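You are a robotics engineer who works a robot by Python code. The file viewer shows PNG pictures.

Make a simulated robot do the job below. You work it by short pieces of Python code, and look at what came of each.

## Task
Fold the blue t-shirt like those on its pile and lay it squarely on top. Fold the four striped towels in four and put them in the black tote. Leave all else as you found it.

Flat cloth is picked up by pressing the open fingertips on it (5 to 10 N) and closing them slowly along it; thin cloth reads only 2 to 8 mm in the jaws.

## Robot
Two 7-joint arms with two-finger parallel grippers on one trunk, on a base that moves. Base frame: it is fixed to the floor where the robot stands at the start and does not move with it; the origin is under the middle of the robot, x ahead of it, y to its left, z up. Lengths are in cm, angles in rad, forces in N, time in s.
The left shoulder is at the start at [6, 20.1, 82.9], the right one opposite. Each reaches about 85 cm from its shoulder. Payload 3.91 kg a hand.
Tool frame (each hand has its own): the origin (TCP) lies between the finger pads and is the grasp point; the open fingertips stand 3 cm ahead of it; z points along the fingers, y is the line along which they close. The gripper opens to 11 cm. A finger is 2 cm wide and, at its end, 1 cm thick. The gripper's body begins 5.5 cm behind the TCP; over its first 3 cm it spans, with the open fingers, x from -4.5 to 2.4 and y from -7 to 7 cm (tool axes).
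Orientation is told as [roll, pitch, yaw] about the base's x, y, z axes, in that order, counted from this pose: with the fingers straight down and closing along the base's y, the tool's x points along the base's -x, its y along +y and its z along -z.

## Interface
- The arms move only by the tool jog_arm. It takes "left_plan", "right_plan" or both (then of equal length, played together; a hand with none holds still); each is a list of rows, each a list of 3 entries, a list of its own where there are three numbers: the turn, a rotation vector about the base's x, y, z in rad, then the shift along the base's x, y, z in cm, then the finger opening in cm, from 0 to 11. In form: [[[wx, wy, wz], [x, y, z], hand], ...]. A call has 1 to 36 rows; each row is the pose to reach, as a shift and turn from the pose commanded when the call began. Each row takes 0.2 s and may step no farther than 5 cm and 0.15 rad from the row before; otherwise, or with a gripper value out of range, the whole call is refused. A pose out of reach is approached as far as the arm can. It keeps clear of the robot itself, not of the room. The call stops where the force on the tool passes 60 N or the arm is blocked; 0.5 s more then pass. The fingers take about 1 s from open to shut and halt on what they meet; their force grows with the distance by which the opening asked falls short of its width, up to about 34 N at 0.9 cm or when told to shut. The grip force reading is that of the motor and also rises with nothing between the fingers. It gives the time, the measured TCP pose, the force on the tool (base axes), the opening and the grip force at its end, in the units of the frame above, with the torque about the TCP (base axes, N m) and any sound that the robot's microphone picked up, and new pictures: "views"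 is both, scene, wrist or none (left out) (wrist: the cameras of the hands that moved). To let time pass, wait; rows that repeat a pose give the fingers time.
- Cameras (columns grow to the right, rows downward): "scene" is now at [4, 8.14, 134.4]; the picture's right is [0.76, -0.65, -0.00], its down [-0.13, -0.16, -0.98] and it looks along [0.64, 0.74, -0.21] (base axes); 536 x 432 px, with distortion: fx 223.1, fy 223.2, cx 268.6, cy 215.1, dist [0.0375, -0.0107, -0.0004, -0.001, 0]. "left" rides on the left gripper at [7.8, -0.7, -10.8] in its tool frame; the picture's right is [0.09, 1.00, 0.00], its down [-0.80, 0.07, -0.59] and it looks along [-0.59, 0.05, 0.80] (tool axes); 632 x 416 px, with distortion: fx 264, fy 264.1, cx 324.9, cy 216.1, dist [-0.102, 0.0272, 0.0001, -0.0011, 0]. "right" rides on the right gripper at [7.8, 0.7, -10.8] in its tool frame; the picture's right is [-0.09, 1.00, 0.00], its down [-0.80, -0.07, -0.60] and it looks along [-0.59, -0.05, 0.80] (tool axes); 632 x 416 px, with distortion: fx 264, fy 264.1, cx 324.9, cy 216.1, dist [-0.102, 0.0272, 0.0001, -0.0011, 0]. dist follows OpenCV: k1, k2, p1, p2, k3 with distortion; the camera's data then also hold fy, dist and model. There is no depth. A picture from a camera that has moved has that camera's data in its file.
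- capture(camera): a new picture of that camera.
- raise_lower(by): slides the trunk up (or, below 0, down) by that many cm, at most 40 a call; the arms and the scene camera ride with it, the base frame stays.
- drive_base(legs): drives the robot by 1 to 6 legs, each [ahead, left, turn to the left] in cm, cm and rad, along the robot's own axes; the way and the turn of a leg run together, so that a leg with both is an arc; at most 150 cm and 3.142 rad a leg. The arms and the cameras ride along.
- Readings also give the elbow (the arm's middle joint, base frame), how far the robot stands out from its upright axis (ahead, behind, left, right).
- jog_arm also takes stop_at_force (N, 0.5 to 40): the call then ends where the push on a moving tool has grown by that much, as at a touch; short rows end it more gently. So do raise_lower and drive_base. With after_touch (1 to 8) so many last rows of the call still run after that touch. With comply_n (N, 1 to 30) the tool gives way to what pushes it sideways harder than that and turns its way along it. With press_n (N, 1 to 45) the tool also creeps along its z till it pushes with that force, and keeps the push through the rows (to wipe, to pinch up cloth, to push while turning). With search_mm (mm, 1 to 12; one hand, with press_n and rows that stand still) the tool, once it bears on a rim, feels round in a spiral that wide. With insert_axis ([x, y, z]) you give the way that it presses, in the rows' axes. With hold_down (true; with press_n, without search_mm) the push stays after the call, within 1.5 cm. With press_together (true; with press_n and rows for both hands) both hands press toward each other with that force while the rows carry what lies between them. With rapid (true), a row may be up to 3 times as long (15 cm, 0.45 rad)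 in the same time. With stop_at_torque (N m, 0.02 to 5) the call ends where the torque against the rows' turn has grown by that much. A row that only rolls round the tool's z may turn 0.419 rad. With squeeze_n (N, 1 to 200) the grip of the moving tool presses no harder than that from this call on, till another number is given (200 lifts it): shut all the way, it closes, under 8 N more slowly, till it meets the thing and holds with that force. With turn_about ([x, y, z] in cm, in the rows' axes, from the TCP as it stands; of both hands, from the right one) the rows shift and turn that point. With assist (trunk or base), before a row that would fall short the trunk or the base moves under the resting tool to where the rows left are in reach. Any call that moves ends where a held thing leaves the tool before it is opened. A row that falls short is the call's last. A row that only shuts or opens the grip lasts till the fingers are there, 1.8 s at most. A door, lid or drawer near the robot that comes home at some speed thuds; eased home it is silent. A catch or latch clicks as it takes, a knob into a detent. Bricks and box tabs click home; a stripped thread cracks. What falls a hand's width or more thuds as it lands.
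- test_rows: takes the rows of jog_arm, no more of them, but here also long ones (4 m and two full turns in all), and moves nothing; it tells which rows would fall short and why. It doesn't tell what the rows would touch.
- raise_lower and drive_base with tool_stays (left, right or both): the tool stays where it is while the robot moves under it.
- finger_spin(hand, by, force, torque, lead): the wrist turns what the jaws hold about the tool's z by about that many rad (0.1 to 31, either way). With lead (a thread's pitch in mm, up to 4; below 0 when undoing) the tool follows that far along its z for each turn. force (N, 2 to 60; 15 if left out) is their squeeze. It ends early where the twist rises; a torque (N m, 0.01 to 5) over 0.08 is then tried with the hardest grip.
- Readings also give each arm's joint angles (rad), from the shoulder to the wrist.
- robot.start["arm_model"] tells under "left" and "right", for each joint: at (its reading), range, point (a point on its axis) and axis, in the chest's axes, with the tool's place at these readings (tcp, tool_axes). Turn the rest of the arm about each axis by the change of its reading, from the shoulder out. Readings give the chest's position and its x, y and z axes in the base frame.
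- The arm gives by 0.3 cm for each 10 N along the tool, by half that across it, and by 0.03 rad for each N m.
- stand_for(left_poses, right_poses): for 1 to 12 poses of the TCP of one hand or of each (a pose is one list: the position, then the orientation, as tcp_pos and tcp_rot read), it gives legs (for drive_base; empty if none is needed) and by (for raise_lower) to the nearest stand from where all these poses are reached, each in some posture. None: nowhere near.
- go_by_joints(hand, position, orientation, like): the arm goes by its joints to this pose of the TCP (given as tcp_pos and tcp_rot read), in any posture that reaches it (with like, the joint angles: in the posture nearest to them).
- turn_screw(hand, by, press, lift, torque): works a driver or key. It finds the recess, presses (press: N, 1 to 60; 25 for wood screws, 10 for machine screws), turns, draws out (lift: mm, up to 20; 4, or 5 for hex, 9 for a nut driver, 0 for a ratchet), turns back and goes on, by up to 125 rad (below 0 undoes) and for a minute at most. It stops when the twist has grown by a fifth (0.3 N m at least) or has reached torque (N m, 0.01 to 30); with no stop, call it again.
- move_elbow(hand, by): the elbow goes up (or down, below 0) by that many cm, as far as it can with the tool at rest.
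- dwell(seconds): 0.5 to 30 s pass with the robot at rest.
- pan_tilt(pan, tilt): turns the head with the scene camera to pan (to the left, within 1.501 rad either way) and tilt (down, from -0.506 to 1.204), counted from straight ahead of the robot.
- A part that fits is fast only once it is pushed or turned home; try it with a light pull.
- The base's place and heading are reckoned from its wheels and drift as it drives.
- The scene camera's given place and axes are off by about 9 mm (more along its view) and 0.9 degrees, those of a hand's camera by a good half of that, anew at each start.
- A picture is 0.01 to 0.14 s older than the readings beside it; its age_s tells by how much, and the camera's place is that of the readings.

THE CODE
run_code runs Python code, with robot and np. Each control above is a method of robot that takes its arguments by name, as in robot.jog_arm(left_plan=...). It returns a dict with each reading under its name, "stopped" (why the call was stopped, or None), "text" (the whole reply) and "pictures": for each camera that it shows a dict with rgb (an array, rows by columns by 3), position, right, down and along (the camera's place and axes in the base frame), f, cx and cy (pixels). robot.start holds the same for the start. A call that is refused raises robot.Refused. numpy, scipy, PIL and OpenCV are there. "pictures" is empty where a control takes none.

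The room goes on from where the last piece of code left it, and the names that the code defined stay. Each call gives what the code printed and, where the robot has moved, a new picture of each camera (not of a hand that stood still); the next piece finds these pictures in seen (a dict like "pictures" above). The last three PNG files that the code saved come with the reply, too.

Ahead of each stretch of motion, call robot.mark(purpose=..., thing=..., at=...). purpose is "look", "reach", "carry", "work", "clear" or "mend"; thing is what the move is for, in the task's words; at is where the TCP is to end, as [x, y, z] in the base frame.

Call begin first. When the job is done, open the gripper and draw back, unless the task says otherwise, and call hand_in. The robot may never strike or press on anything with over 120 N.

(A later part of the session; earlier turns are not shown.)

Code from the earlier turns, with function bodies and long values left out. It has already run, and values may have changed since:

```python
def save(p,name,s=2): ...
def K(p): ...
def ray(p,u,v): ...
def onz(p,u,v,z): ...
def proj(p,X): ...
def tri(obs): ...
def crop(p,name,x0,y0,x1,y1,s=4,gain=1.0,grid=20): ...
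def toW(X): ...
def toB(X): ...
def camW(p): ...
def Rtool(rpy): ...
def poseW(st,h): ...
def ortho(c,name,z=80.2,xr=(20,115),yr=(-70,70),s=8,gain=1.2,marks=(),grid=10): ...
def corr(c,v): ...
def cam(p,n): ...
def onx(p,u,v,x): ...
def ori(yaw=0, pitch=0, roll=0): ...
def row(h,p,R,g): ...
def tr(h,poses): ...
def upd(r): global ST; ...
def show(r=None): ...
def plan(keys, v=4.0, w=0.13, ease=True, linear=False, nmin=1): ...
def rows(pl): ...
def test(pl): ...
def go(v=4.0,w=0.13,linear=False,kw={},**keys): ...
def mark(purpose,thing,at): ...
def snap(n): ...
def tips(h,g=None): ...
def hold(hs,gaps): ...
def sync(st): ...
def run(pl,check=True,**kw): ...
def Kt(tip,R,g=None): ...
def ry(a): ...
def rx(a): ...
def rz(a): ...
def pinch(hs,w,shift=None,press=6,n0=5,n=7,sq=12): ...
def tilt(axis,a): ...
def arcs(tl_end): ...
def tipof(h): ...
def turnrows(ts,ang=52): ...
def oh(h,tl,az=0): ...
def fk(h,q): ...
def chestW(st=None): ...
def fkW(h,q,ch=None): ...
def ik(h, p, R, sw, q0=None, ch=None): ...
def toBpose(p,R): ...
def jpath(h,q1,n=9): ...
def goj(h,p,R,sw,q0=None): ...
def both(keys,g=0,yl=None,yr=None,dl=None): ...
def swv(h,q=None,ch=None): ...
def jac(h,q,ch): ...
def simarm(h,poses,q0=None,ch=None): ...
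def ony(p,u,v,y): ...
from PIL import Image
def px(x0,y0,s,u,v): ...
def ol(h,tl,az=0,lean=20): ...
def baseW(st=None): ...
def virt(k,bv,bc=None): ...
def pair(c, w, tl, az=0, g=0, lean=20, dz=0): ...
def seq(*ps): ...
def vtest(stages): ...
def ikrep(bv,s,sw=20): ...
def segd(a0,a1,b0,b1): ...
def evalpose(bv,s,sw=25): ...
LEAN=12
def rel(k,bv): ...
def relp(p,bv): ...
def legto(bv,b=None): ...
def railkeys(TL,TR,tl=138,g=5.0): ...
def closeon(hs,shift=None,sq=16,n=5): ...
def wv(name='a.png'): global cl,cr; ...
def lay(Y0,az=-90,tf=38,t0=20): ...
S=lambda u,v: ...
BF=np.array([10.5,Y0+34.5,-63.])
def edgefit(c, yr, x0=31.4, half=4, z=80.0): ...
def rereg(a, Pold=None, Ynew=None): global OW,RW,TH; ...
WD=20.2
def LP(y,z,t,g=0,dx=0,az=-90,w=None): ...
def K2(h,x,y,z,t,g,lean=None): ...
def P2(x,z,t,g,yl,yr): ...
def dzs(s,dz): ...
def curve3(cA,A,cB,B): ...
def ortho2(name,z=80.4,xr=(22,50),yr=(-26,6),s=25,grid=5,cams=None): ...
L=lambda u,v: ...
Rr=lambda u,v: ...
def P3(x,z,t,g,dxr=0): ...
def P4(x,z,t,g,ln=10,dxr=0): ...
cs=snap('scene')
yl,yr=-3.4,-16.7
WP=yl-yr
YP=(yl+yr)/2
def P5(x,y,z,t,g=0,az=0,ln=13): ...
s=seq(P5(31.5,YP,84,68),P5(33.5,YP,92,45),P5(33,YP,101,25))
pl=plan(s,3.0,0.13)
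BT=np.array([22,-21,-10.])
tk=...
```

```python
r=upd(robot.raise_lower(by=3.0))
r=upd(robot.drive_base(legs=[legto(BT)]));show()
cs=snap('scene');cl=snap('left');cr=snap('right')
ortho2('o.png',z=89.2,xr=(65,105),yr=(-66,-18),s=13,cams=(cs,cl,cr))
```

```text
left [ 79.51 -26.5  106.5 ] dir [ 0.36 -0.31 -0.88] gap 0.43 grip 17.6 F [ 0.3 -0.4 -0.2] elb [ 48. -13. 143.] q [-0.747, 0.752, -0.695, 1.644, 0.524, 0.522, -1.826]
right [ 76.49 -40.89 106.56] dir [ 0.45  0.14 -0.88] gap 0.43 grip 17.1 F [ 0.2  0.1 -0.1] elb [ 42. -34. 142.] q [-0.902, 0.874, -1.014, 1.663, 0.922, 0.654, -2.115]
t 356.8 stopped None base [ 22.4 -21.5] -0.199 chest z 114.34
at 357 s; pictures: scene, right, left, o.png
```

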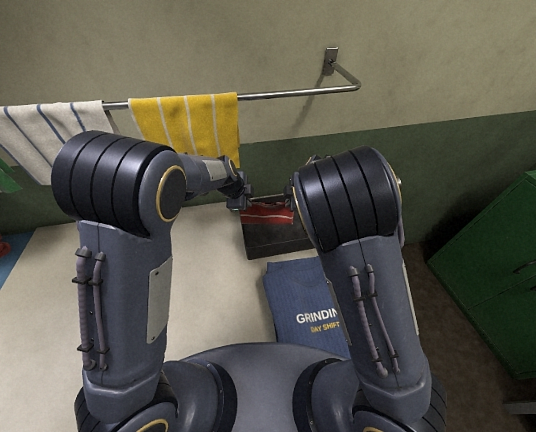

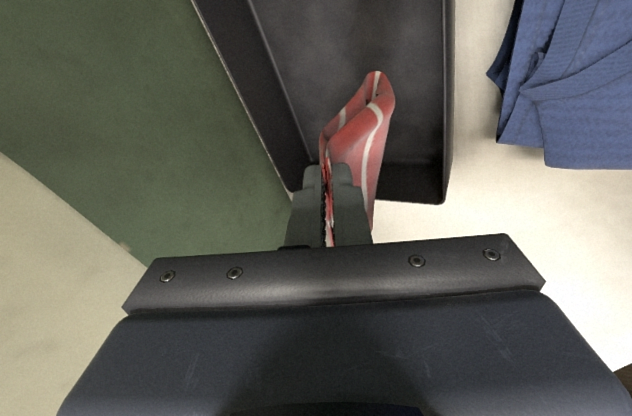

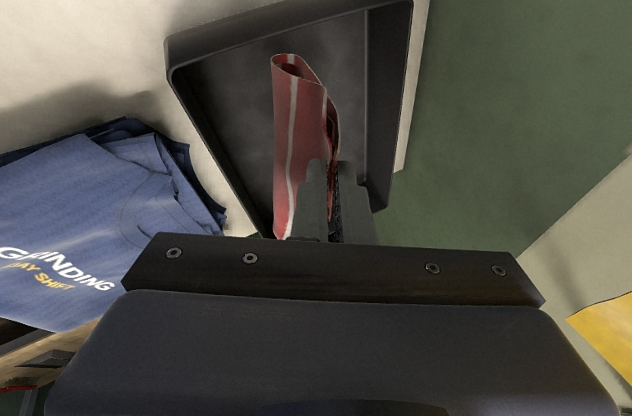

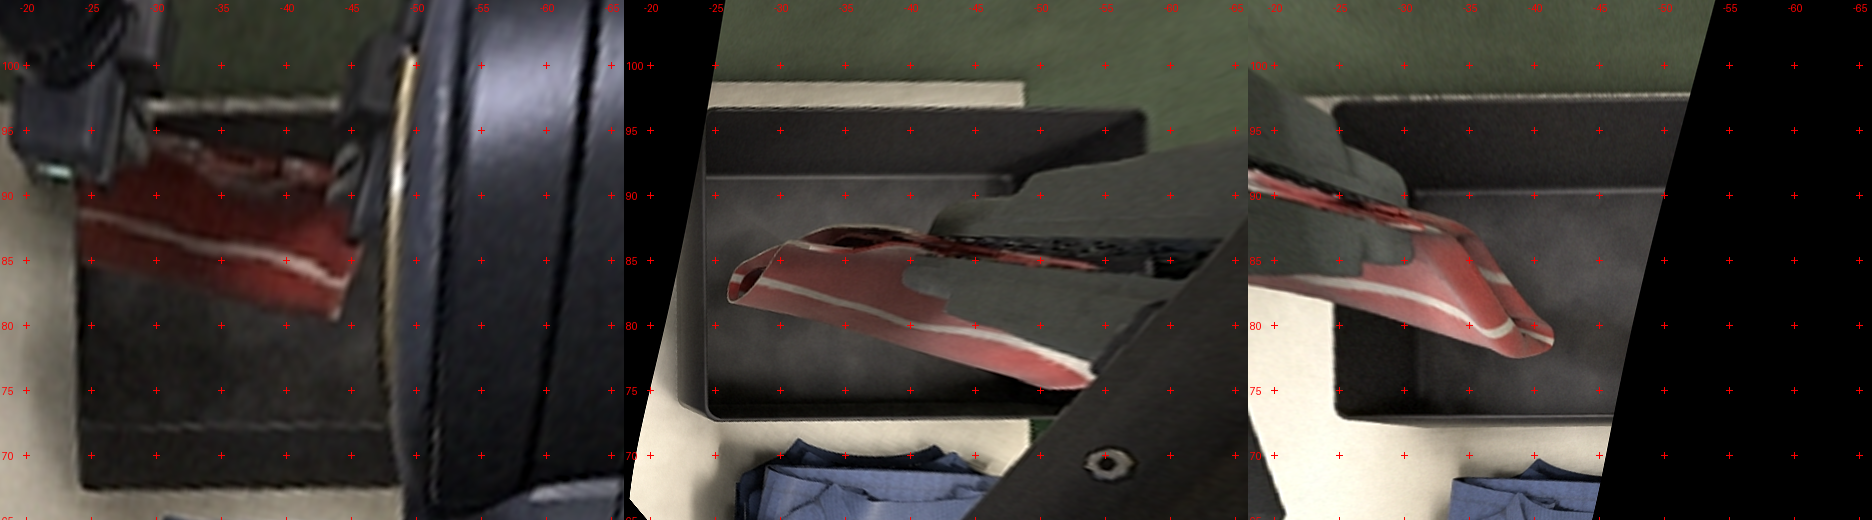

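```python
YT=-44.5
tk=seq(P5(83,-42.5,102,30),P5(93.8,YT,94.3,36),P5(92.6,YT,90.3,33),P5(88.6,YT,86.5,27),P5(85.2,YT,83.9,22))
pl=plan(tk,2.6,0.12);print(len(pl['left']),test(pl));run(pl);show();wv()
```

```text
17 every row is in reach
left [ 84.04 -37.22  86.6 ] dir [ 0.37 -0.22 -0.9 ] gap 0.43 grip 17.2 F [ 0.4 -0.3  0. ] elb [ 55. -25. 127.] q [-0.651, 1.395, -0.621, 1.203, 0.654, 0.38, -1.471]
right [ 84.02 -51.83  86.68] dir [ 0.37  0.22 -0.9 ] gap 0.43 grip 17.9 F [0.2 0.1 0. ] elb [ 56. -45. 126.] q [-0.239, 1.274, -0.709, 1.161, 1.052, 0.703, -2.571]
t 363.4 stopped None base [ 22.4 -21.5] -0.199 chest z 114.3
at 363 s; pictures: scene, right, left, a.png
```

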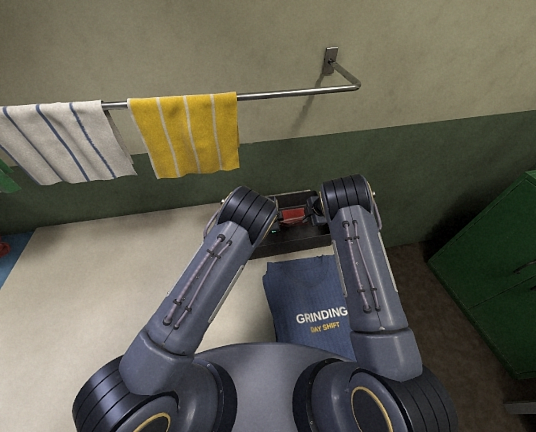

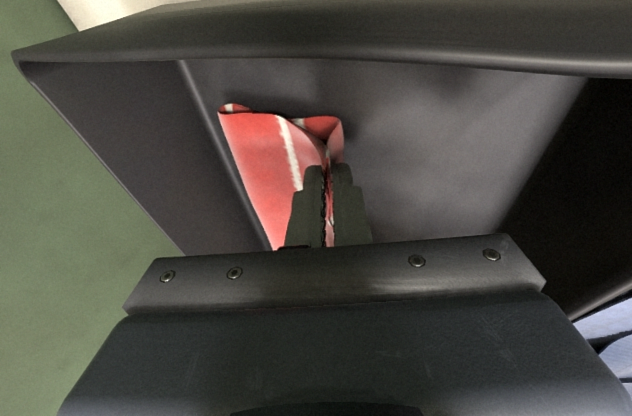

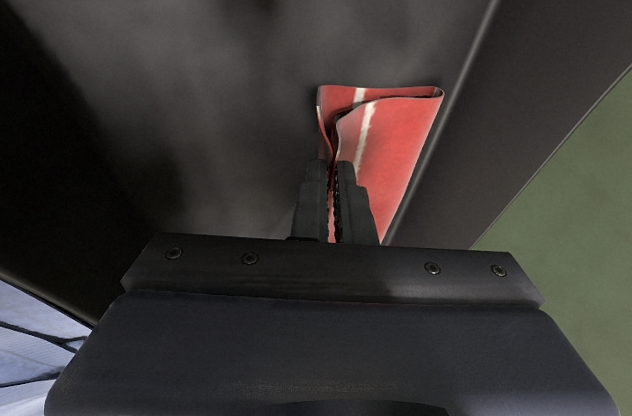

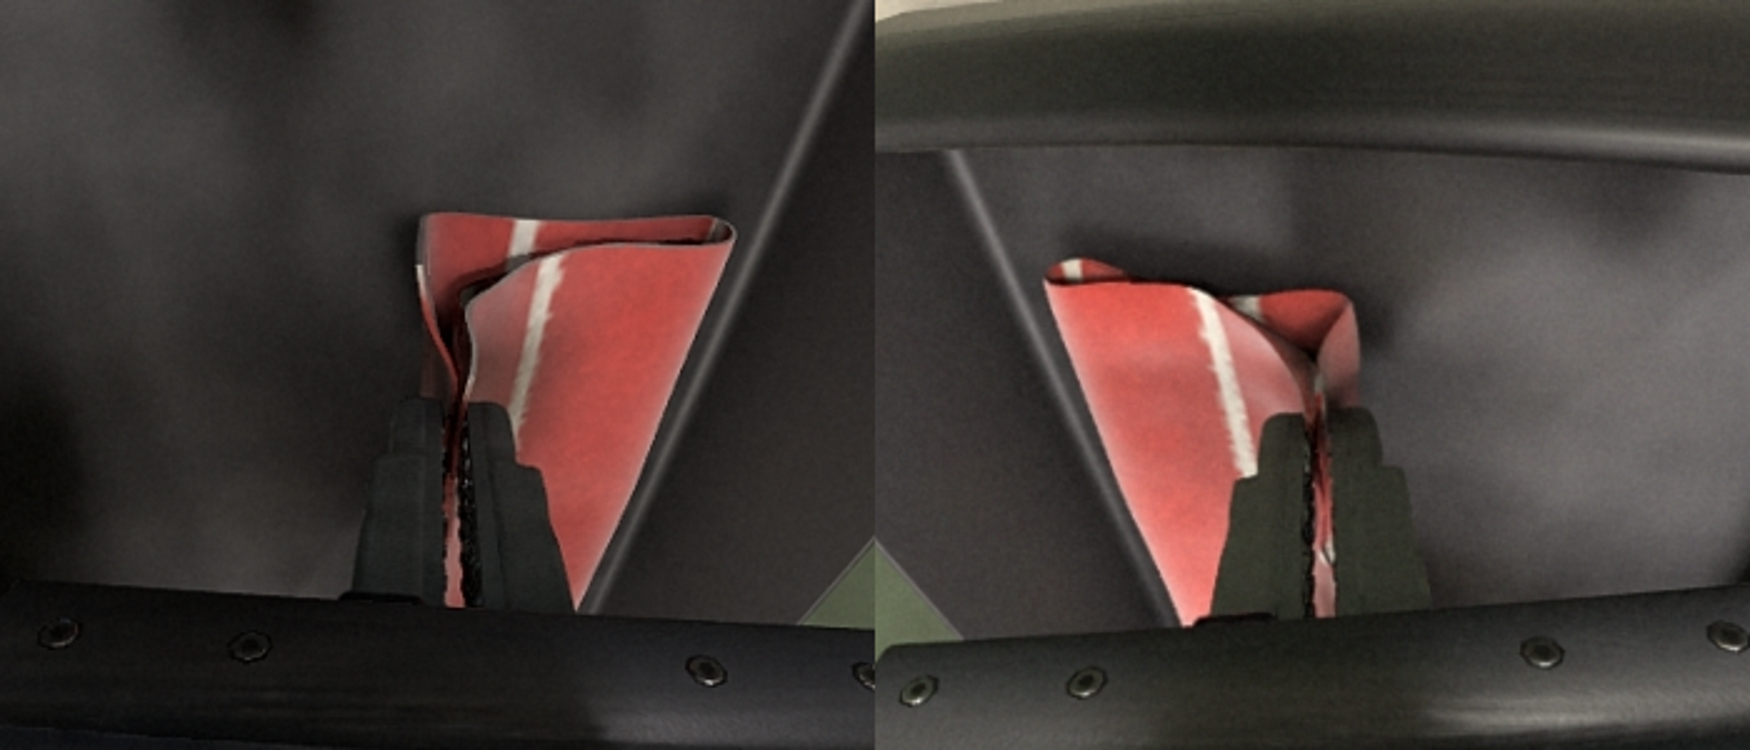

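```python
pl=plan(seq(P5(82.8,YT,84.0,12)),1.5,0.1);run(pl)
mark('clear','red striped towel',[80,YT,100])
r=run(hold(['left','right'],[3.0]),check=False,squeeze_n=200)
pl=plan(seq(P5(82,YT,86.5,14,5),P5(81,YT,92,22,5),P5(79,-42,99,35,5)),2.6,0.12);print(test(pl));run(pl);show();wv()
cs=snap('scene');ortho2('o.png',z=81.2,xr=(70,100),yr=(-62,-24),s=16,cams=(cs,cl,cr))
```

```text
every row is in reach
left [ 77.33 -34.6  101.4 ] dir [ 0.56 -0.23 -0.8 ] gap 5.02 grip 0.1 F [ 0.2 -0.5 -0.2] elb [ 44. -22. 139.] q [-0.991, 1.011, -0.749, 1.702, 0.616, 0.164, -1.473]
right [ 77.29 -49.36 101.42] dir [ 0.56  0.22 -0.8 ] gap 5.05 grip 0.0 F [0.2 0.  0.1] elb [ 46. -46. 140.] q [-0.424, 0.768, -0.66, 1.705, 1.206, 0.489, -2.916]
t 367.6 stopped None base [ 22.4 -21.5] -0.199 chest z 114.33
at 368 s; pictures: scene, right, left, a.png, o.png
```

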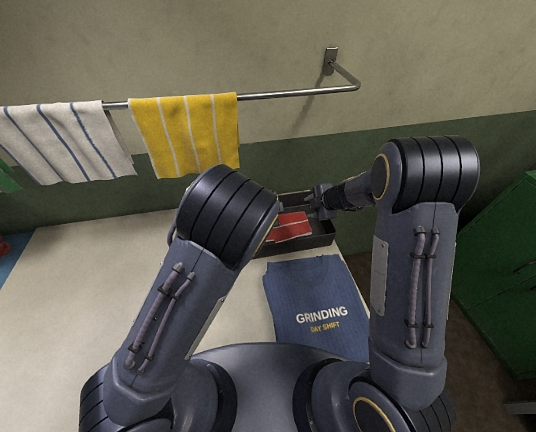

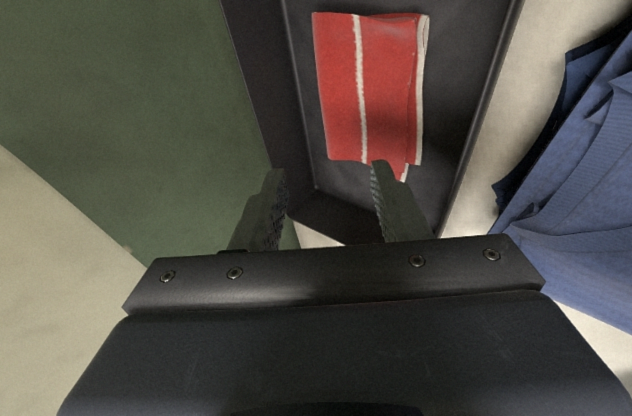

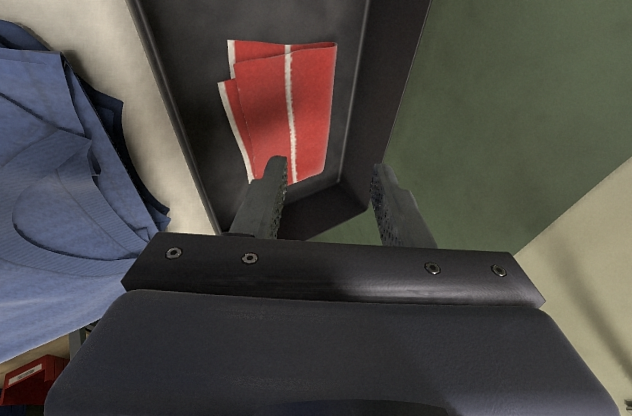

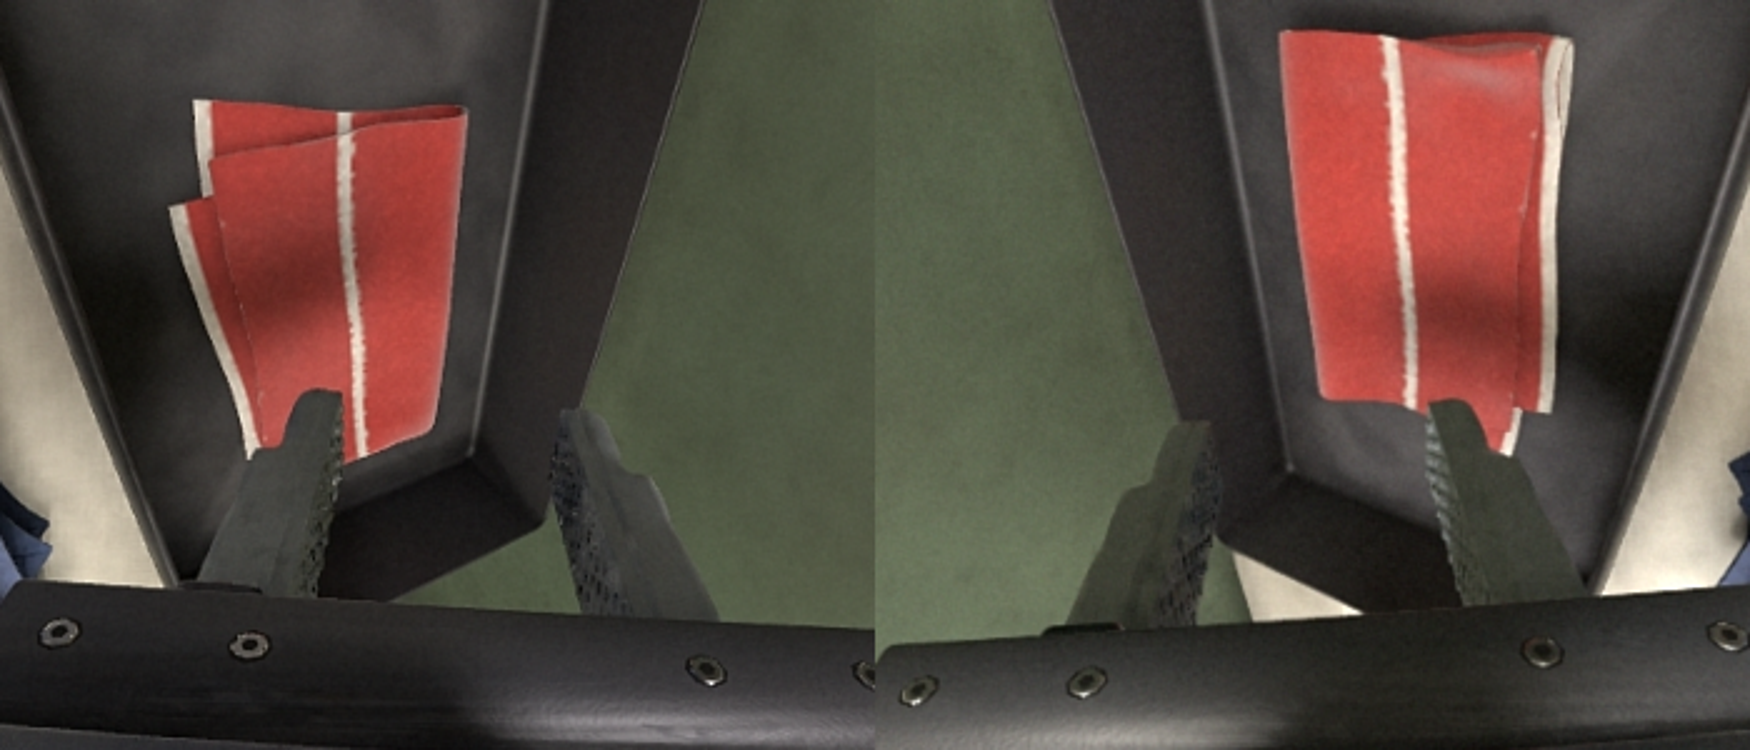

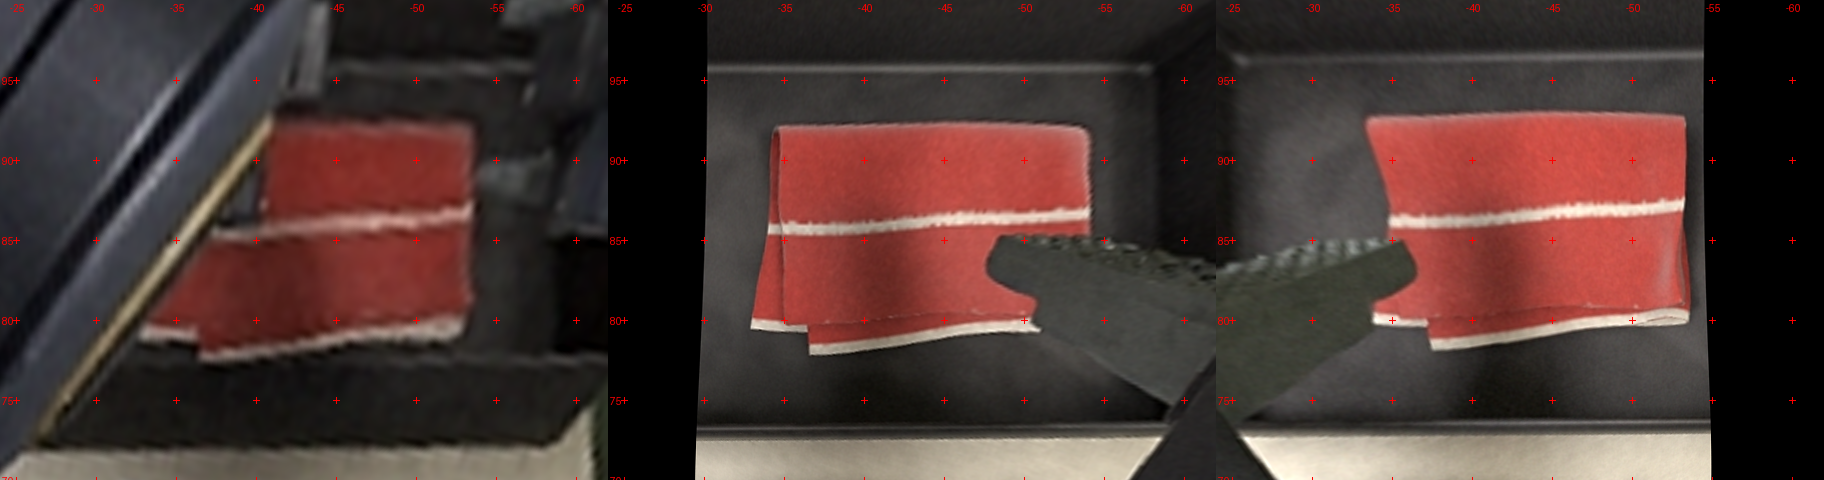

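```python
mark('reach','yellow striped towel',[82.5,-14,115.3])
BR=np.array([6,-14,0.])
r=upd(robot.drive_base(legs=[legto(BR)]));show()
cs=snap('scene');print(edgefit(cs,(-25,55)))
def pregrip(Yc,zh):
    return seq(pair([68,Yc-3,103],18,75,g=5,lean=LEAN),pair([75,Yc,zh-3.5],20.2,125,g=5,lean=LEAN))
pl=plan(pregrip(-14,115.4),4,0.14);print(len(pl['left']),test(pl))
Image.fromarray(cs['rgb']).resize((1072,864),Image.LANCZOS).save('s.png')
```

```text
left [ 62.72 -16.13 101.39] dir [ 0.59 -0.11 -0.8 ] gap 5.02 grip 0.1 F [ 0.4 -0.4 -0.1] elb [ 28. -11. 139.] q [-0.997, 1.014, -0.754, 1.703, 0.616, 0.162, -1.468]
right [ 65.56 -30.55 101.43] dir [ 0.51  0.33 -0.8 ] gap 5.05 grip 0.1 F [ 0.2 -0.1  0.1] elb [ 34. -34. 140.] q [-0.424, 0.768, -0.66, 1.707, 1.204, 0.489, -2.915]
t 369.4 stopped None base [  6.5 -14.1] 0.002 chest z 114.33
(array([-7.50000e-03,  3.13686e+01]), 54, 0.04)
13 every row is in reach
at 369 s; pictures: scene, right, left, s.png
```

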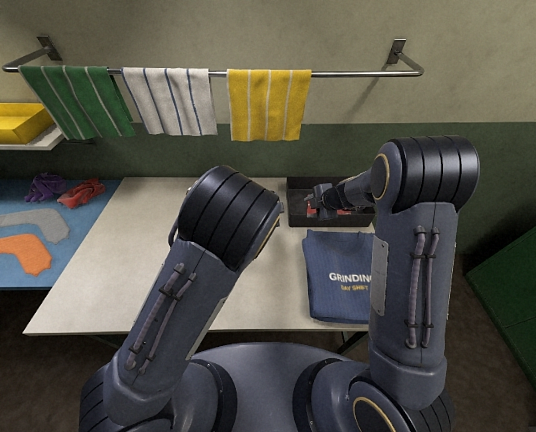

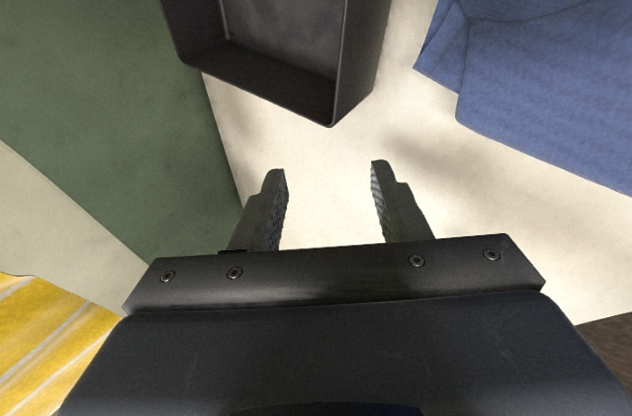

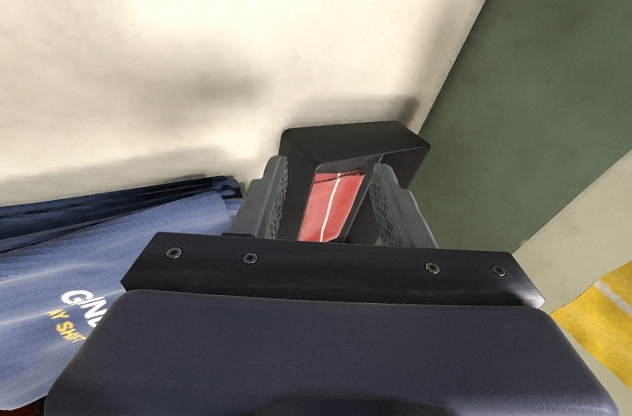

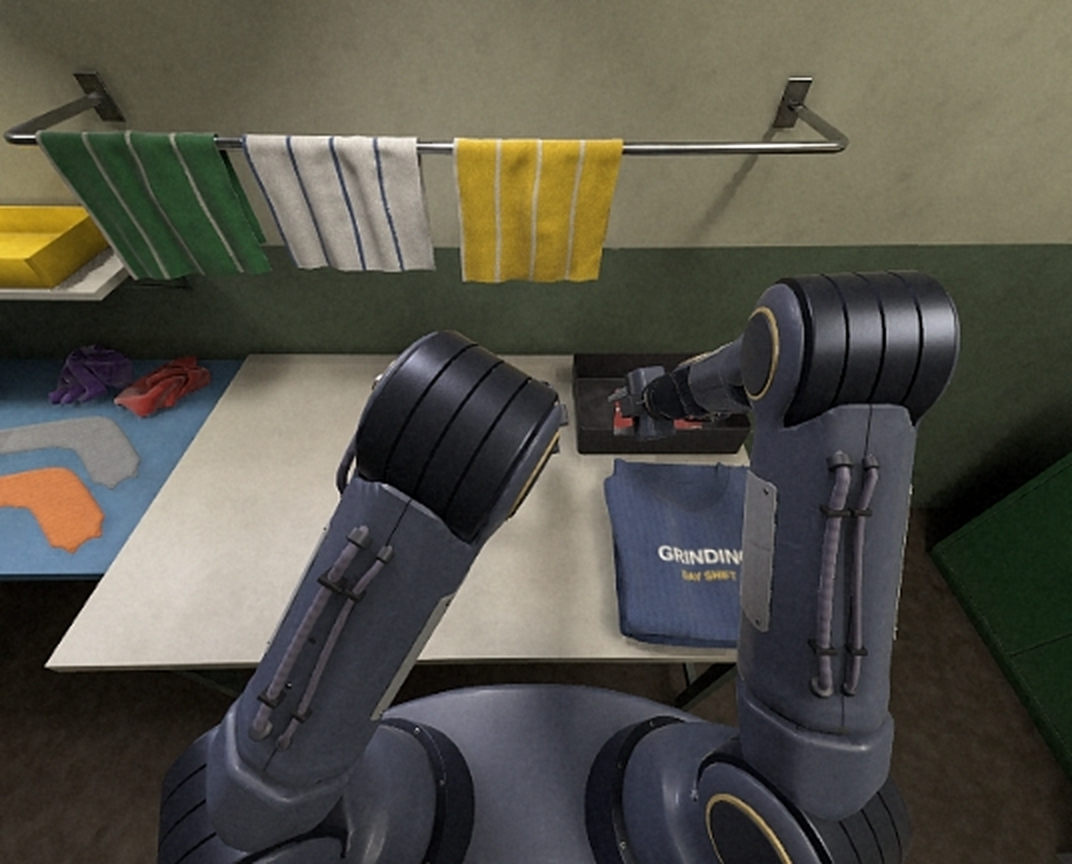

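```python
rereg([-0.0075,31.42])
pl=plan(pregrip(-14.2,115.4),4,0.14);run(pl);show()
cs=snap('scene');wv('b.png');crop(cs,'a.png',215,55,325,155,8)
```

```text
base now [  6.4 -14.1  -0.3]
left [ 72.57  -3.47 110.24] dir [ 0.8  -0.21  0.56] gap 5.02 grip 0.1 F [ 0.3 -0.9 -0.1] elb [ 43.  -1. 127.] q [-0.344, 1.274, -0.518, 1.56, 0.009, -1.763, -1.546]
right [ 72.59 -24.88 110.19] dir [0.8  0.21 0.56] gap 5.05 grip 0.1 F [ 0.7 -0.8  0.4] elb [ 41. -52. 115.] q [0.499, 1.384, 0.733, 1.543, -0.93, -1.325, -2.358]
t 372.9 stopped None base [  6.4 -14.1] -0.005 chest z 114.19
at 373 s; pictures: scene, right, left, b.png, a.png
```

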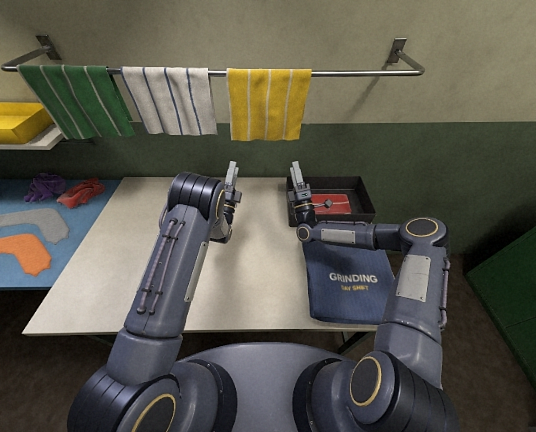

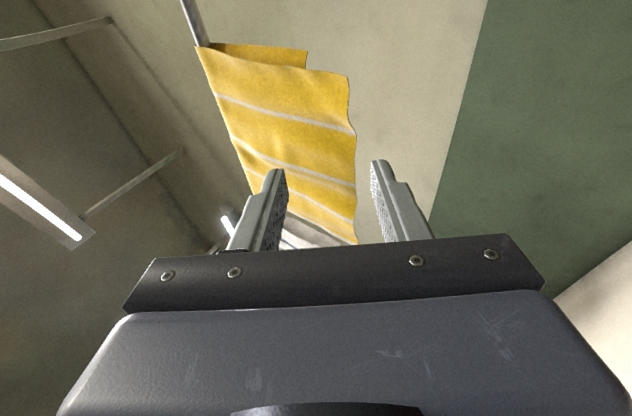

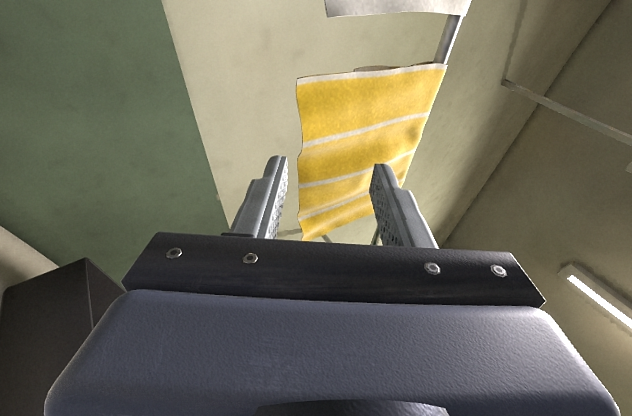

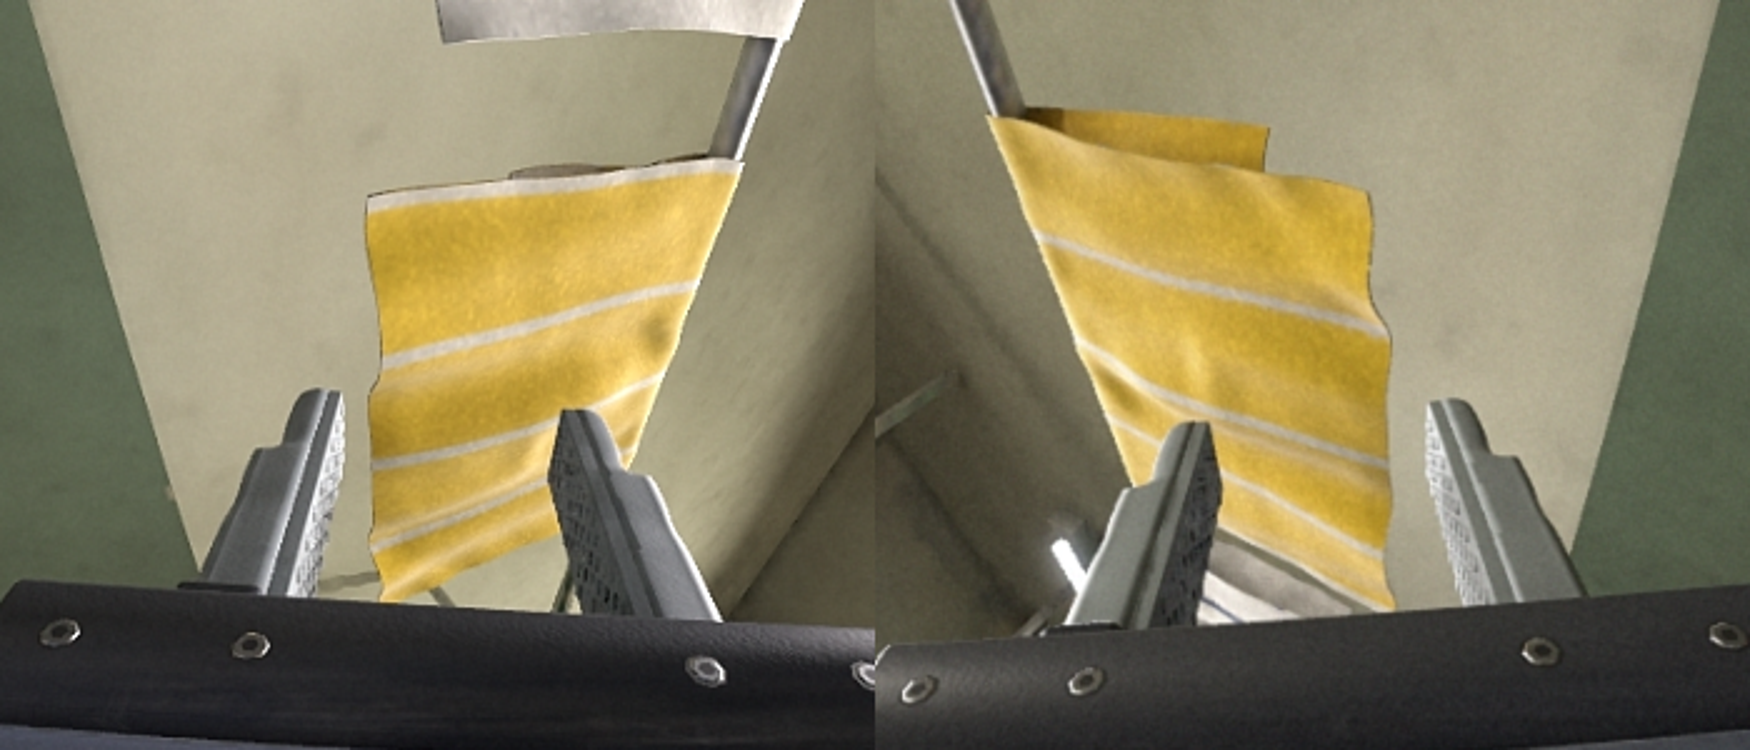

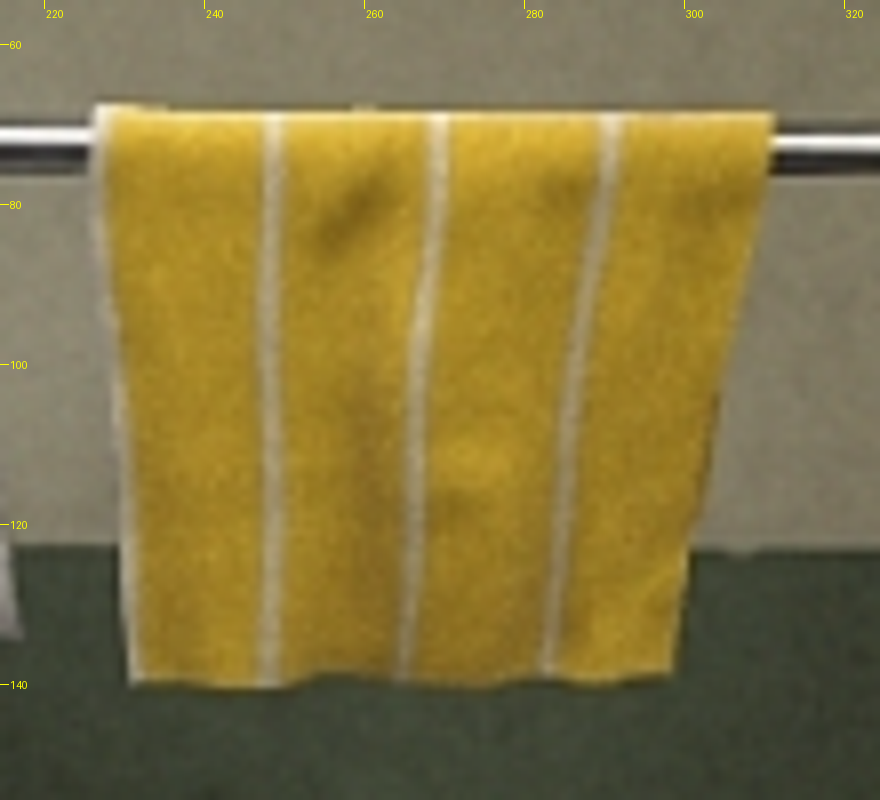

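```python
L=lambda u,v:(cl,*px(150,0,2.5,u,v));Rr=lambda u,v:(cr,*px(150,0,2.5,u-875,v));S=lambda u,v:(cs,*px(215,55,8,u,v))
for n,o in dict(hemL=[S(128,686),L(367,195),Rr(1393,612)],s1=[S(271,688),L(382,362),Rr(1384,560)],s2=[S(404,682),L(371,466),Rr(1389,465)],s3=[S(549,676),L(371,549),Rr(1388,337)],hemR=[S(673,675),Rr(1368,192)],topL=[S(92,104),L(744,163)],topR=[S(775,113),Rr(987,115)]).items():
    X,e=tri(o);print(n,X.round(1),np.round(e,2),tri(o[1:])[0].round(1) if len(o)>2 else '')
print([onx(*Rr(1270,127),x).round(1) for x in(86,87)],[onx(*L(510,172),x).round(1) for x in(86,87)])
```

```text
hemL [ 84.6  -2.5 115.2] [0.63 0.04 0.61] [ 85.1  -2.8 115.5]
s1 [ 83.8  -8.6 115.3] [0.25 0.08 0.24] [ 83.9  -8.7 115.5]
s2 [ 84.4 -14.5 115.3] [0.29 0.09 0.3 ] [ 84.6 -14.6 115.5]
s3 [ 84.7 -20.9 115.5] [0.27 0.18 0.24] [ 84.9 -20.9 115.7]
hemR [ 83.9 -26.4 115.8] [0.24 0.24] 
topL [ 85.   -3.8 136.6] [0.21 0.21] 
topR [ 84.5 -27.6 136.7] [0.08 0.08] 
[array([ 86. , -27.6, 121.2]), array([ 87. , -27.3, 122. ])] [array([ 86. ,  -3.2, 122.3]), array([ 87. ,  -3.6, 123.2])]
at 373 s; pictures: none, as the robot has not moved
```

```python
r=go(**railkeys([84.6,-4.7,117.2],[84.4,-24.3,117.6],g=4.5),v=3.0)
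cl0=snap('left');cr0=snap('right')
r=run(hold(['left','right'],[0]),check=False,squeeze_n=16);show();wv()
Image.fromarray(np.hstack([cl0['rgb'][:300,150:500],cr0['rgb'][:300,150:500]])).resize((1750,750),Image.BICUBIC).save('b.png')
```

```text
left [ 82.74  -4.04 114.93] dir [ 0.66 -0.21  0.73] gap 0.2 grip 17.2 F [ 0.5 -0.7  0.2] elb [ 45.   0. 120.] q [-0.223, 1.454, -0.527, 0.909, 0.021, -1.546, -1.559]
right [ 82.49 -24.96 115.42] dir [0.65 0.21 0.73] gap 0.2 grip 16.8 F [ 0.8 -1.2  0.6] elb [ 44. -44. 113.] q [0.284, 1.503, 0.735, 0.909, -1.094, -1.248, -2.039]
t 378.5 stopped None base [  6.4 -14.1] -0.005 chest z 114.18
at 379 s; pictures: scene, right, left, a.png, b.png
```

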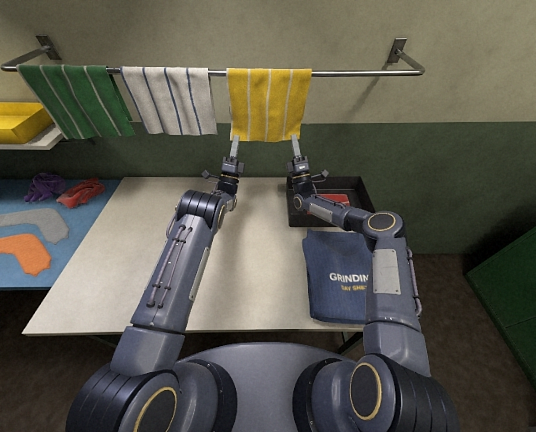

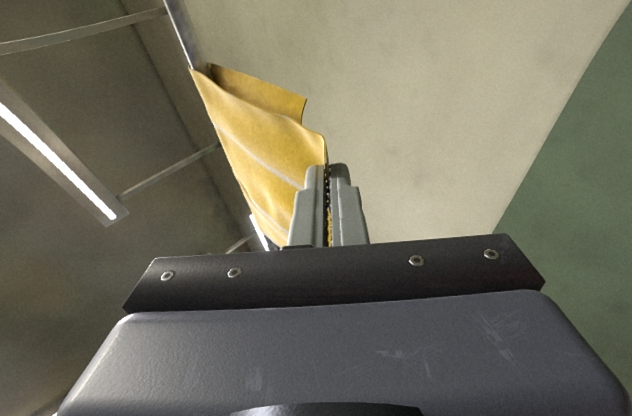

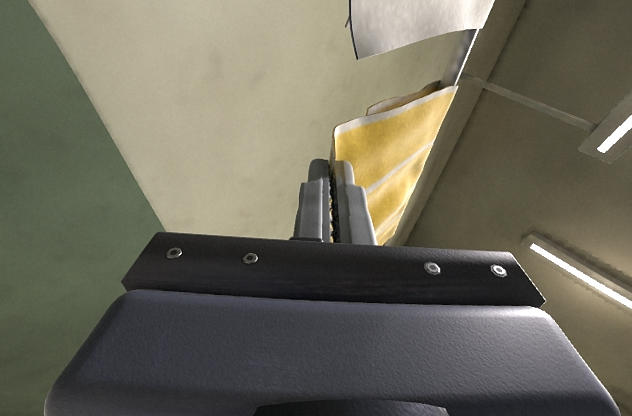

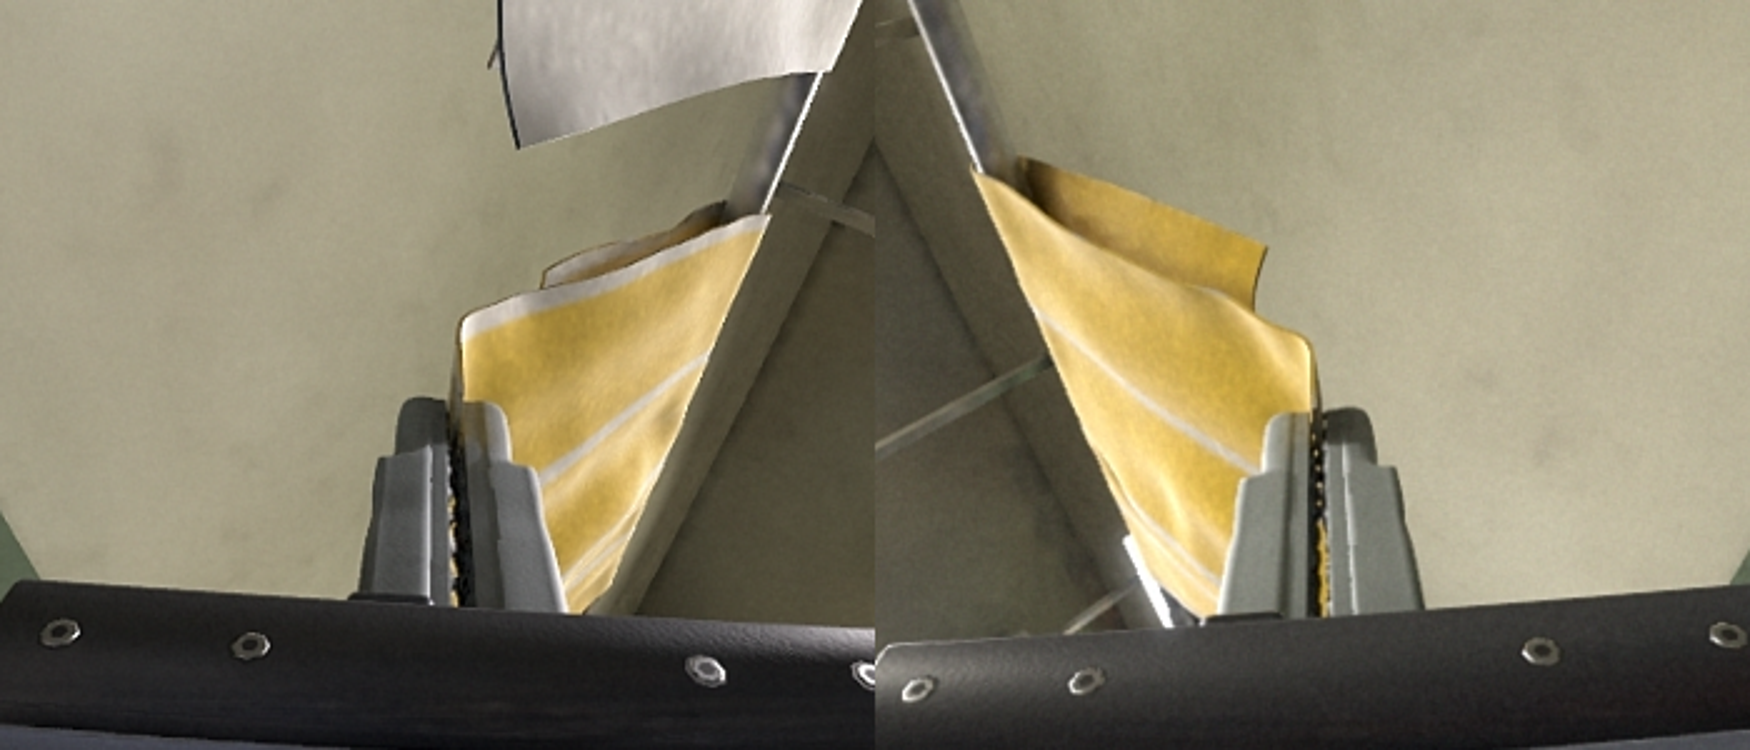

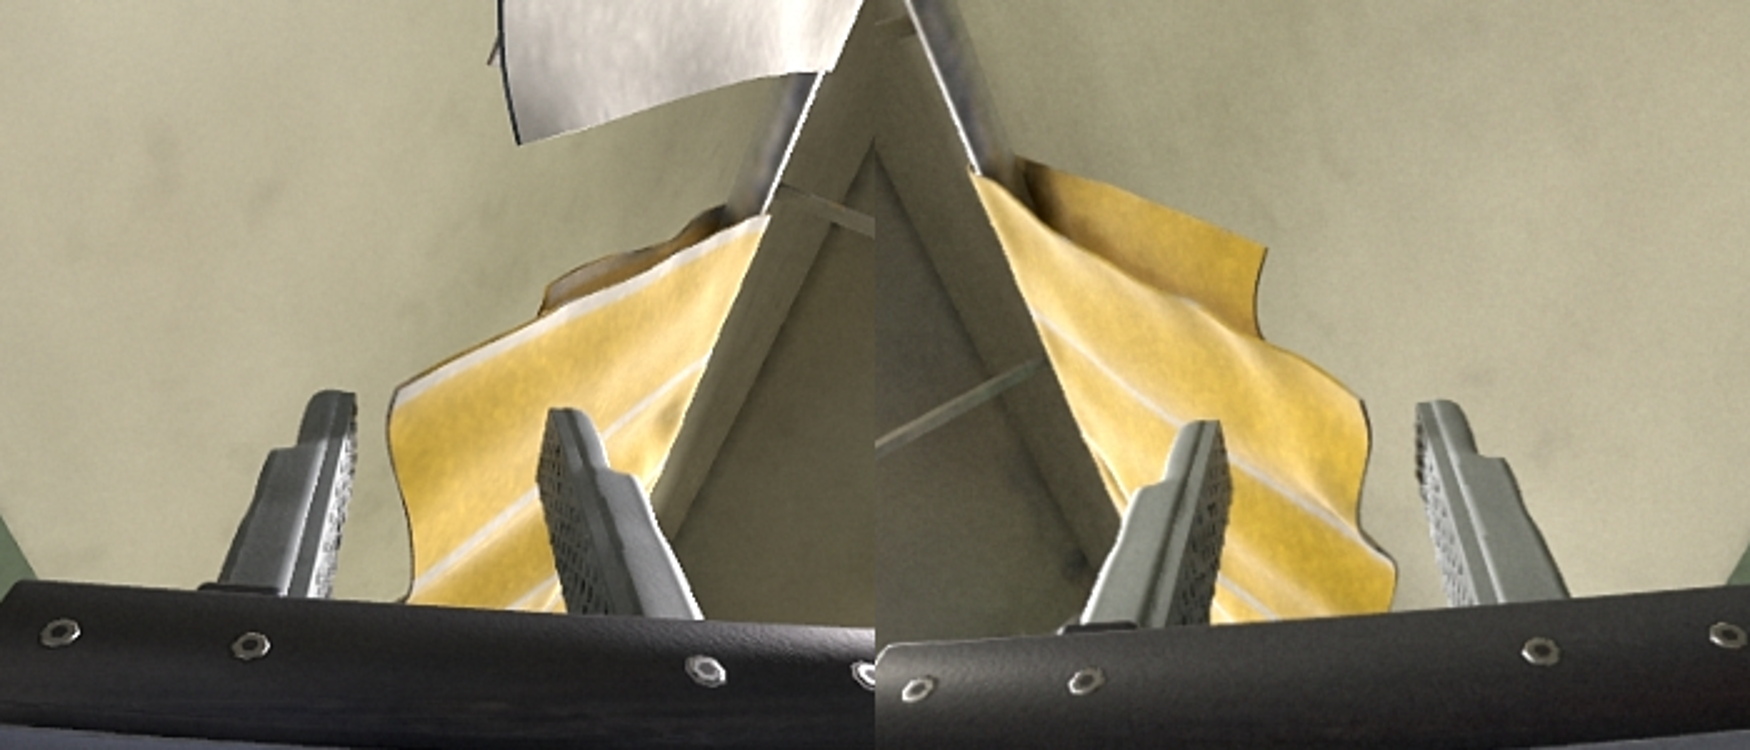

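```python
def pulloff(extra=0.5):
    global WD
    TL,TR=tipof('left'),tipof('right');W0=np.linalg.norm(TL-TR);Yc=(TL[1]+TR[1])/2;z0=(TL[2]+TR[2])/2;dz=TL[2]-TR[2];WD=W0+extra
    s=seq(*[pair([x,Yc,z],W0+e*extra,t,lean=LEAN,dz=dz*(1-e)) for x,z,t,e in[(78,z0+2.5,123,0.2),(66,125.5,95,0.6),(56,128,60,1),(48,127,20,1)]])
    pl=plan(s,3.0,0.12);run(pl)
mark('carry','yellow striped towel',[41,5,123])
pulloff();show();print(WD)
r=upd(robot.drive_base(legs=[legto(BF)]));show()
cs=snap('scene');cl=snap('left');cr=snap('right')
print(edgefit(cs,(-9,19)),edgefit(cl,(-25,25)),edgefit(cr,(-28,10)))
```

```text
left [ 46.93  -3.73 129.82] dir [ 0.34 -0.21 -0.92] gap 0.2 grip 17.4 F [ 0.3 -0.1 -0.2] elb [  9.   3. 148.] q [-1.824, 0.464, -1.745, 1.648, 0.304, 1.237, -1.573]
right [ 47.02 -25.21 129.79] dir [ 0.33  0.21 -0.92] gap 0.2 grip 17.2 F [-0.  -0.1 -0.1] elb [  9. -29. 148.] q [-1.775, 0.501, -1.747, 1.634, 0.365, 1.265, -1.642]
t 385.4 stopped None base [  6.4 -14.1] -0.005 chest z 114.32
20.18478046287211
left [ 38.12  -0.74 129.85] dir [-0.03 -0.4  -0.92] gap 0.2 grip 17.2 F [-0.3 -0.5  0. ] elb [ 27.  36. 148.] q [-1.824, 0.466, -1.744, 1.648, 0.305, 1.237, -1.571]
right [ 19.01 -10.46 129.78] dir [ 0.34 -0.2  -0.92] gap 0.2 grip 17.0 F [0.2 0.  0. ] elb [ -2.  22. 148.] q [-1.777, 0.501, -1.749, 1.635, 0.365, 1.264, -1.644]
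t 388.8 stopped None base [10.7 30.7] -1.109 chest z 114.33
  ! cut short: leg 1
(array([-1.56000e-02,  3.21489e+01]), 28, 0.04) (array([-1.43000e-02,  3.23061e+01]), 27, 0.03) (array([-1.25000e-02,  3.22321e+01]), 29, 0.03)
at 389 s; pictures: scene, right, left
```

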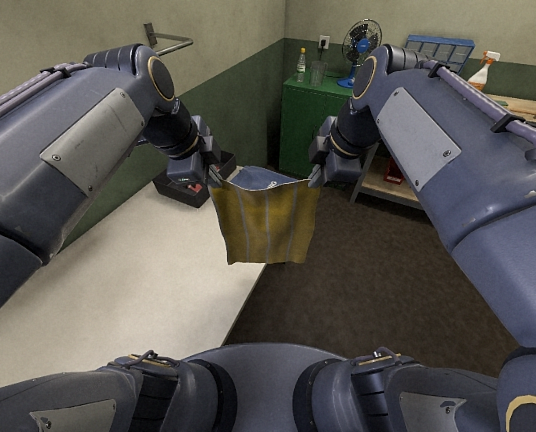

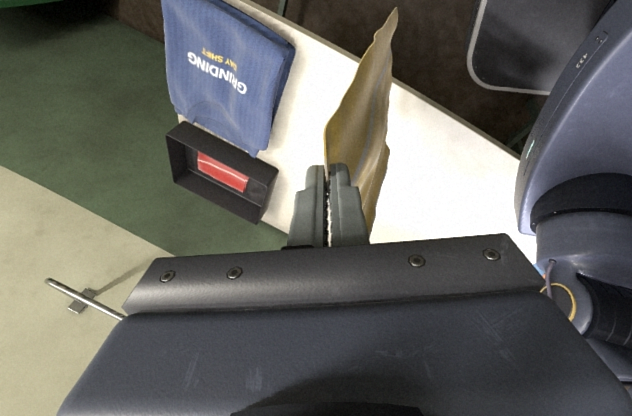

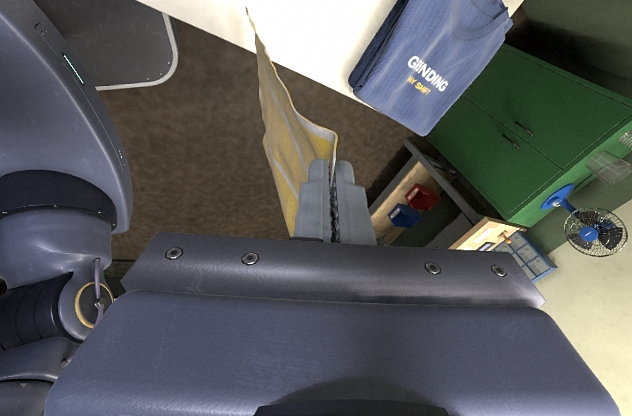

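```python
P1=onz(cs,198.3,208,80);print(P1)
rereg([-0.014,32.25],P1,-24.4)
cs=snap('scene');cl=snap('left');cr=snap('right')
crop(cs,'a.png',195,165,335,280,7,gain=1.4)
Image.fromarray(np.hstack([cl['rgb'][:200,200:400],cr['rgb'][:200,280:480]])).resize((1600,800),Image.BICUBIC).save('b.png')
```

```text
[ 73.4599993  -23.86434684  80.        ]
base now [ 10.3  31.  -64.4]
at 391 s; pictures: a.png, b.png
```

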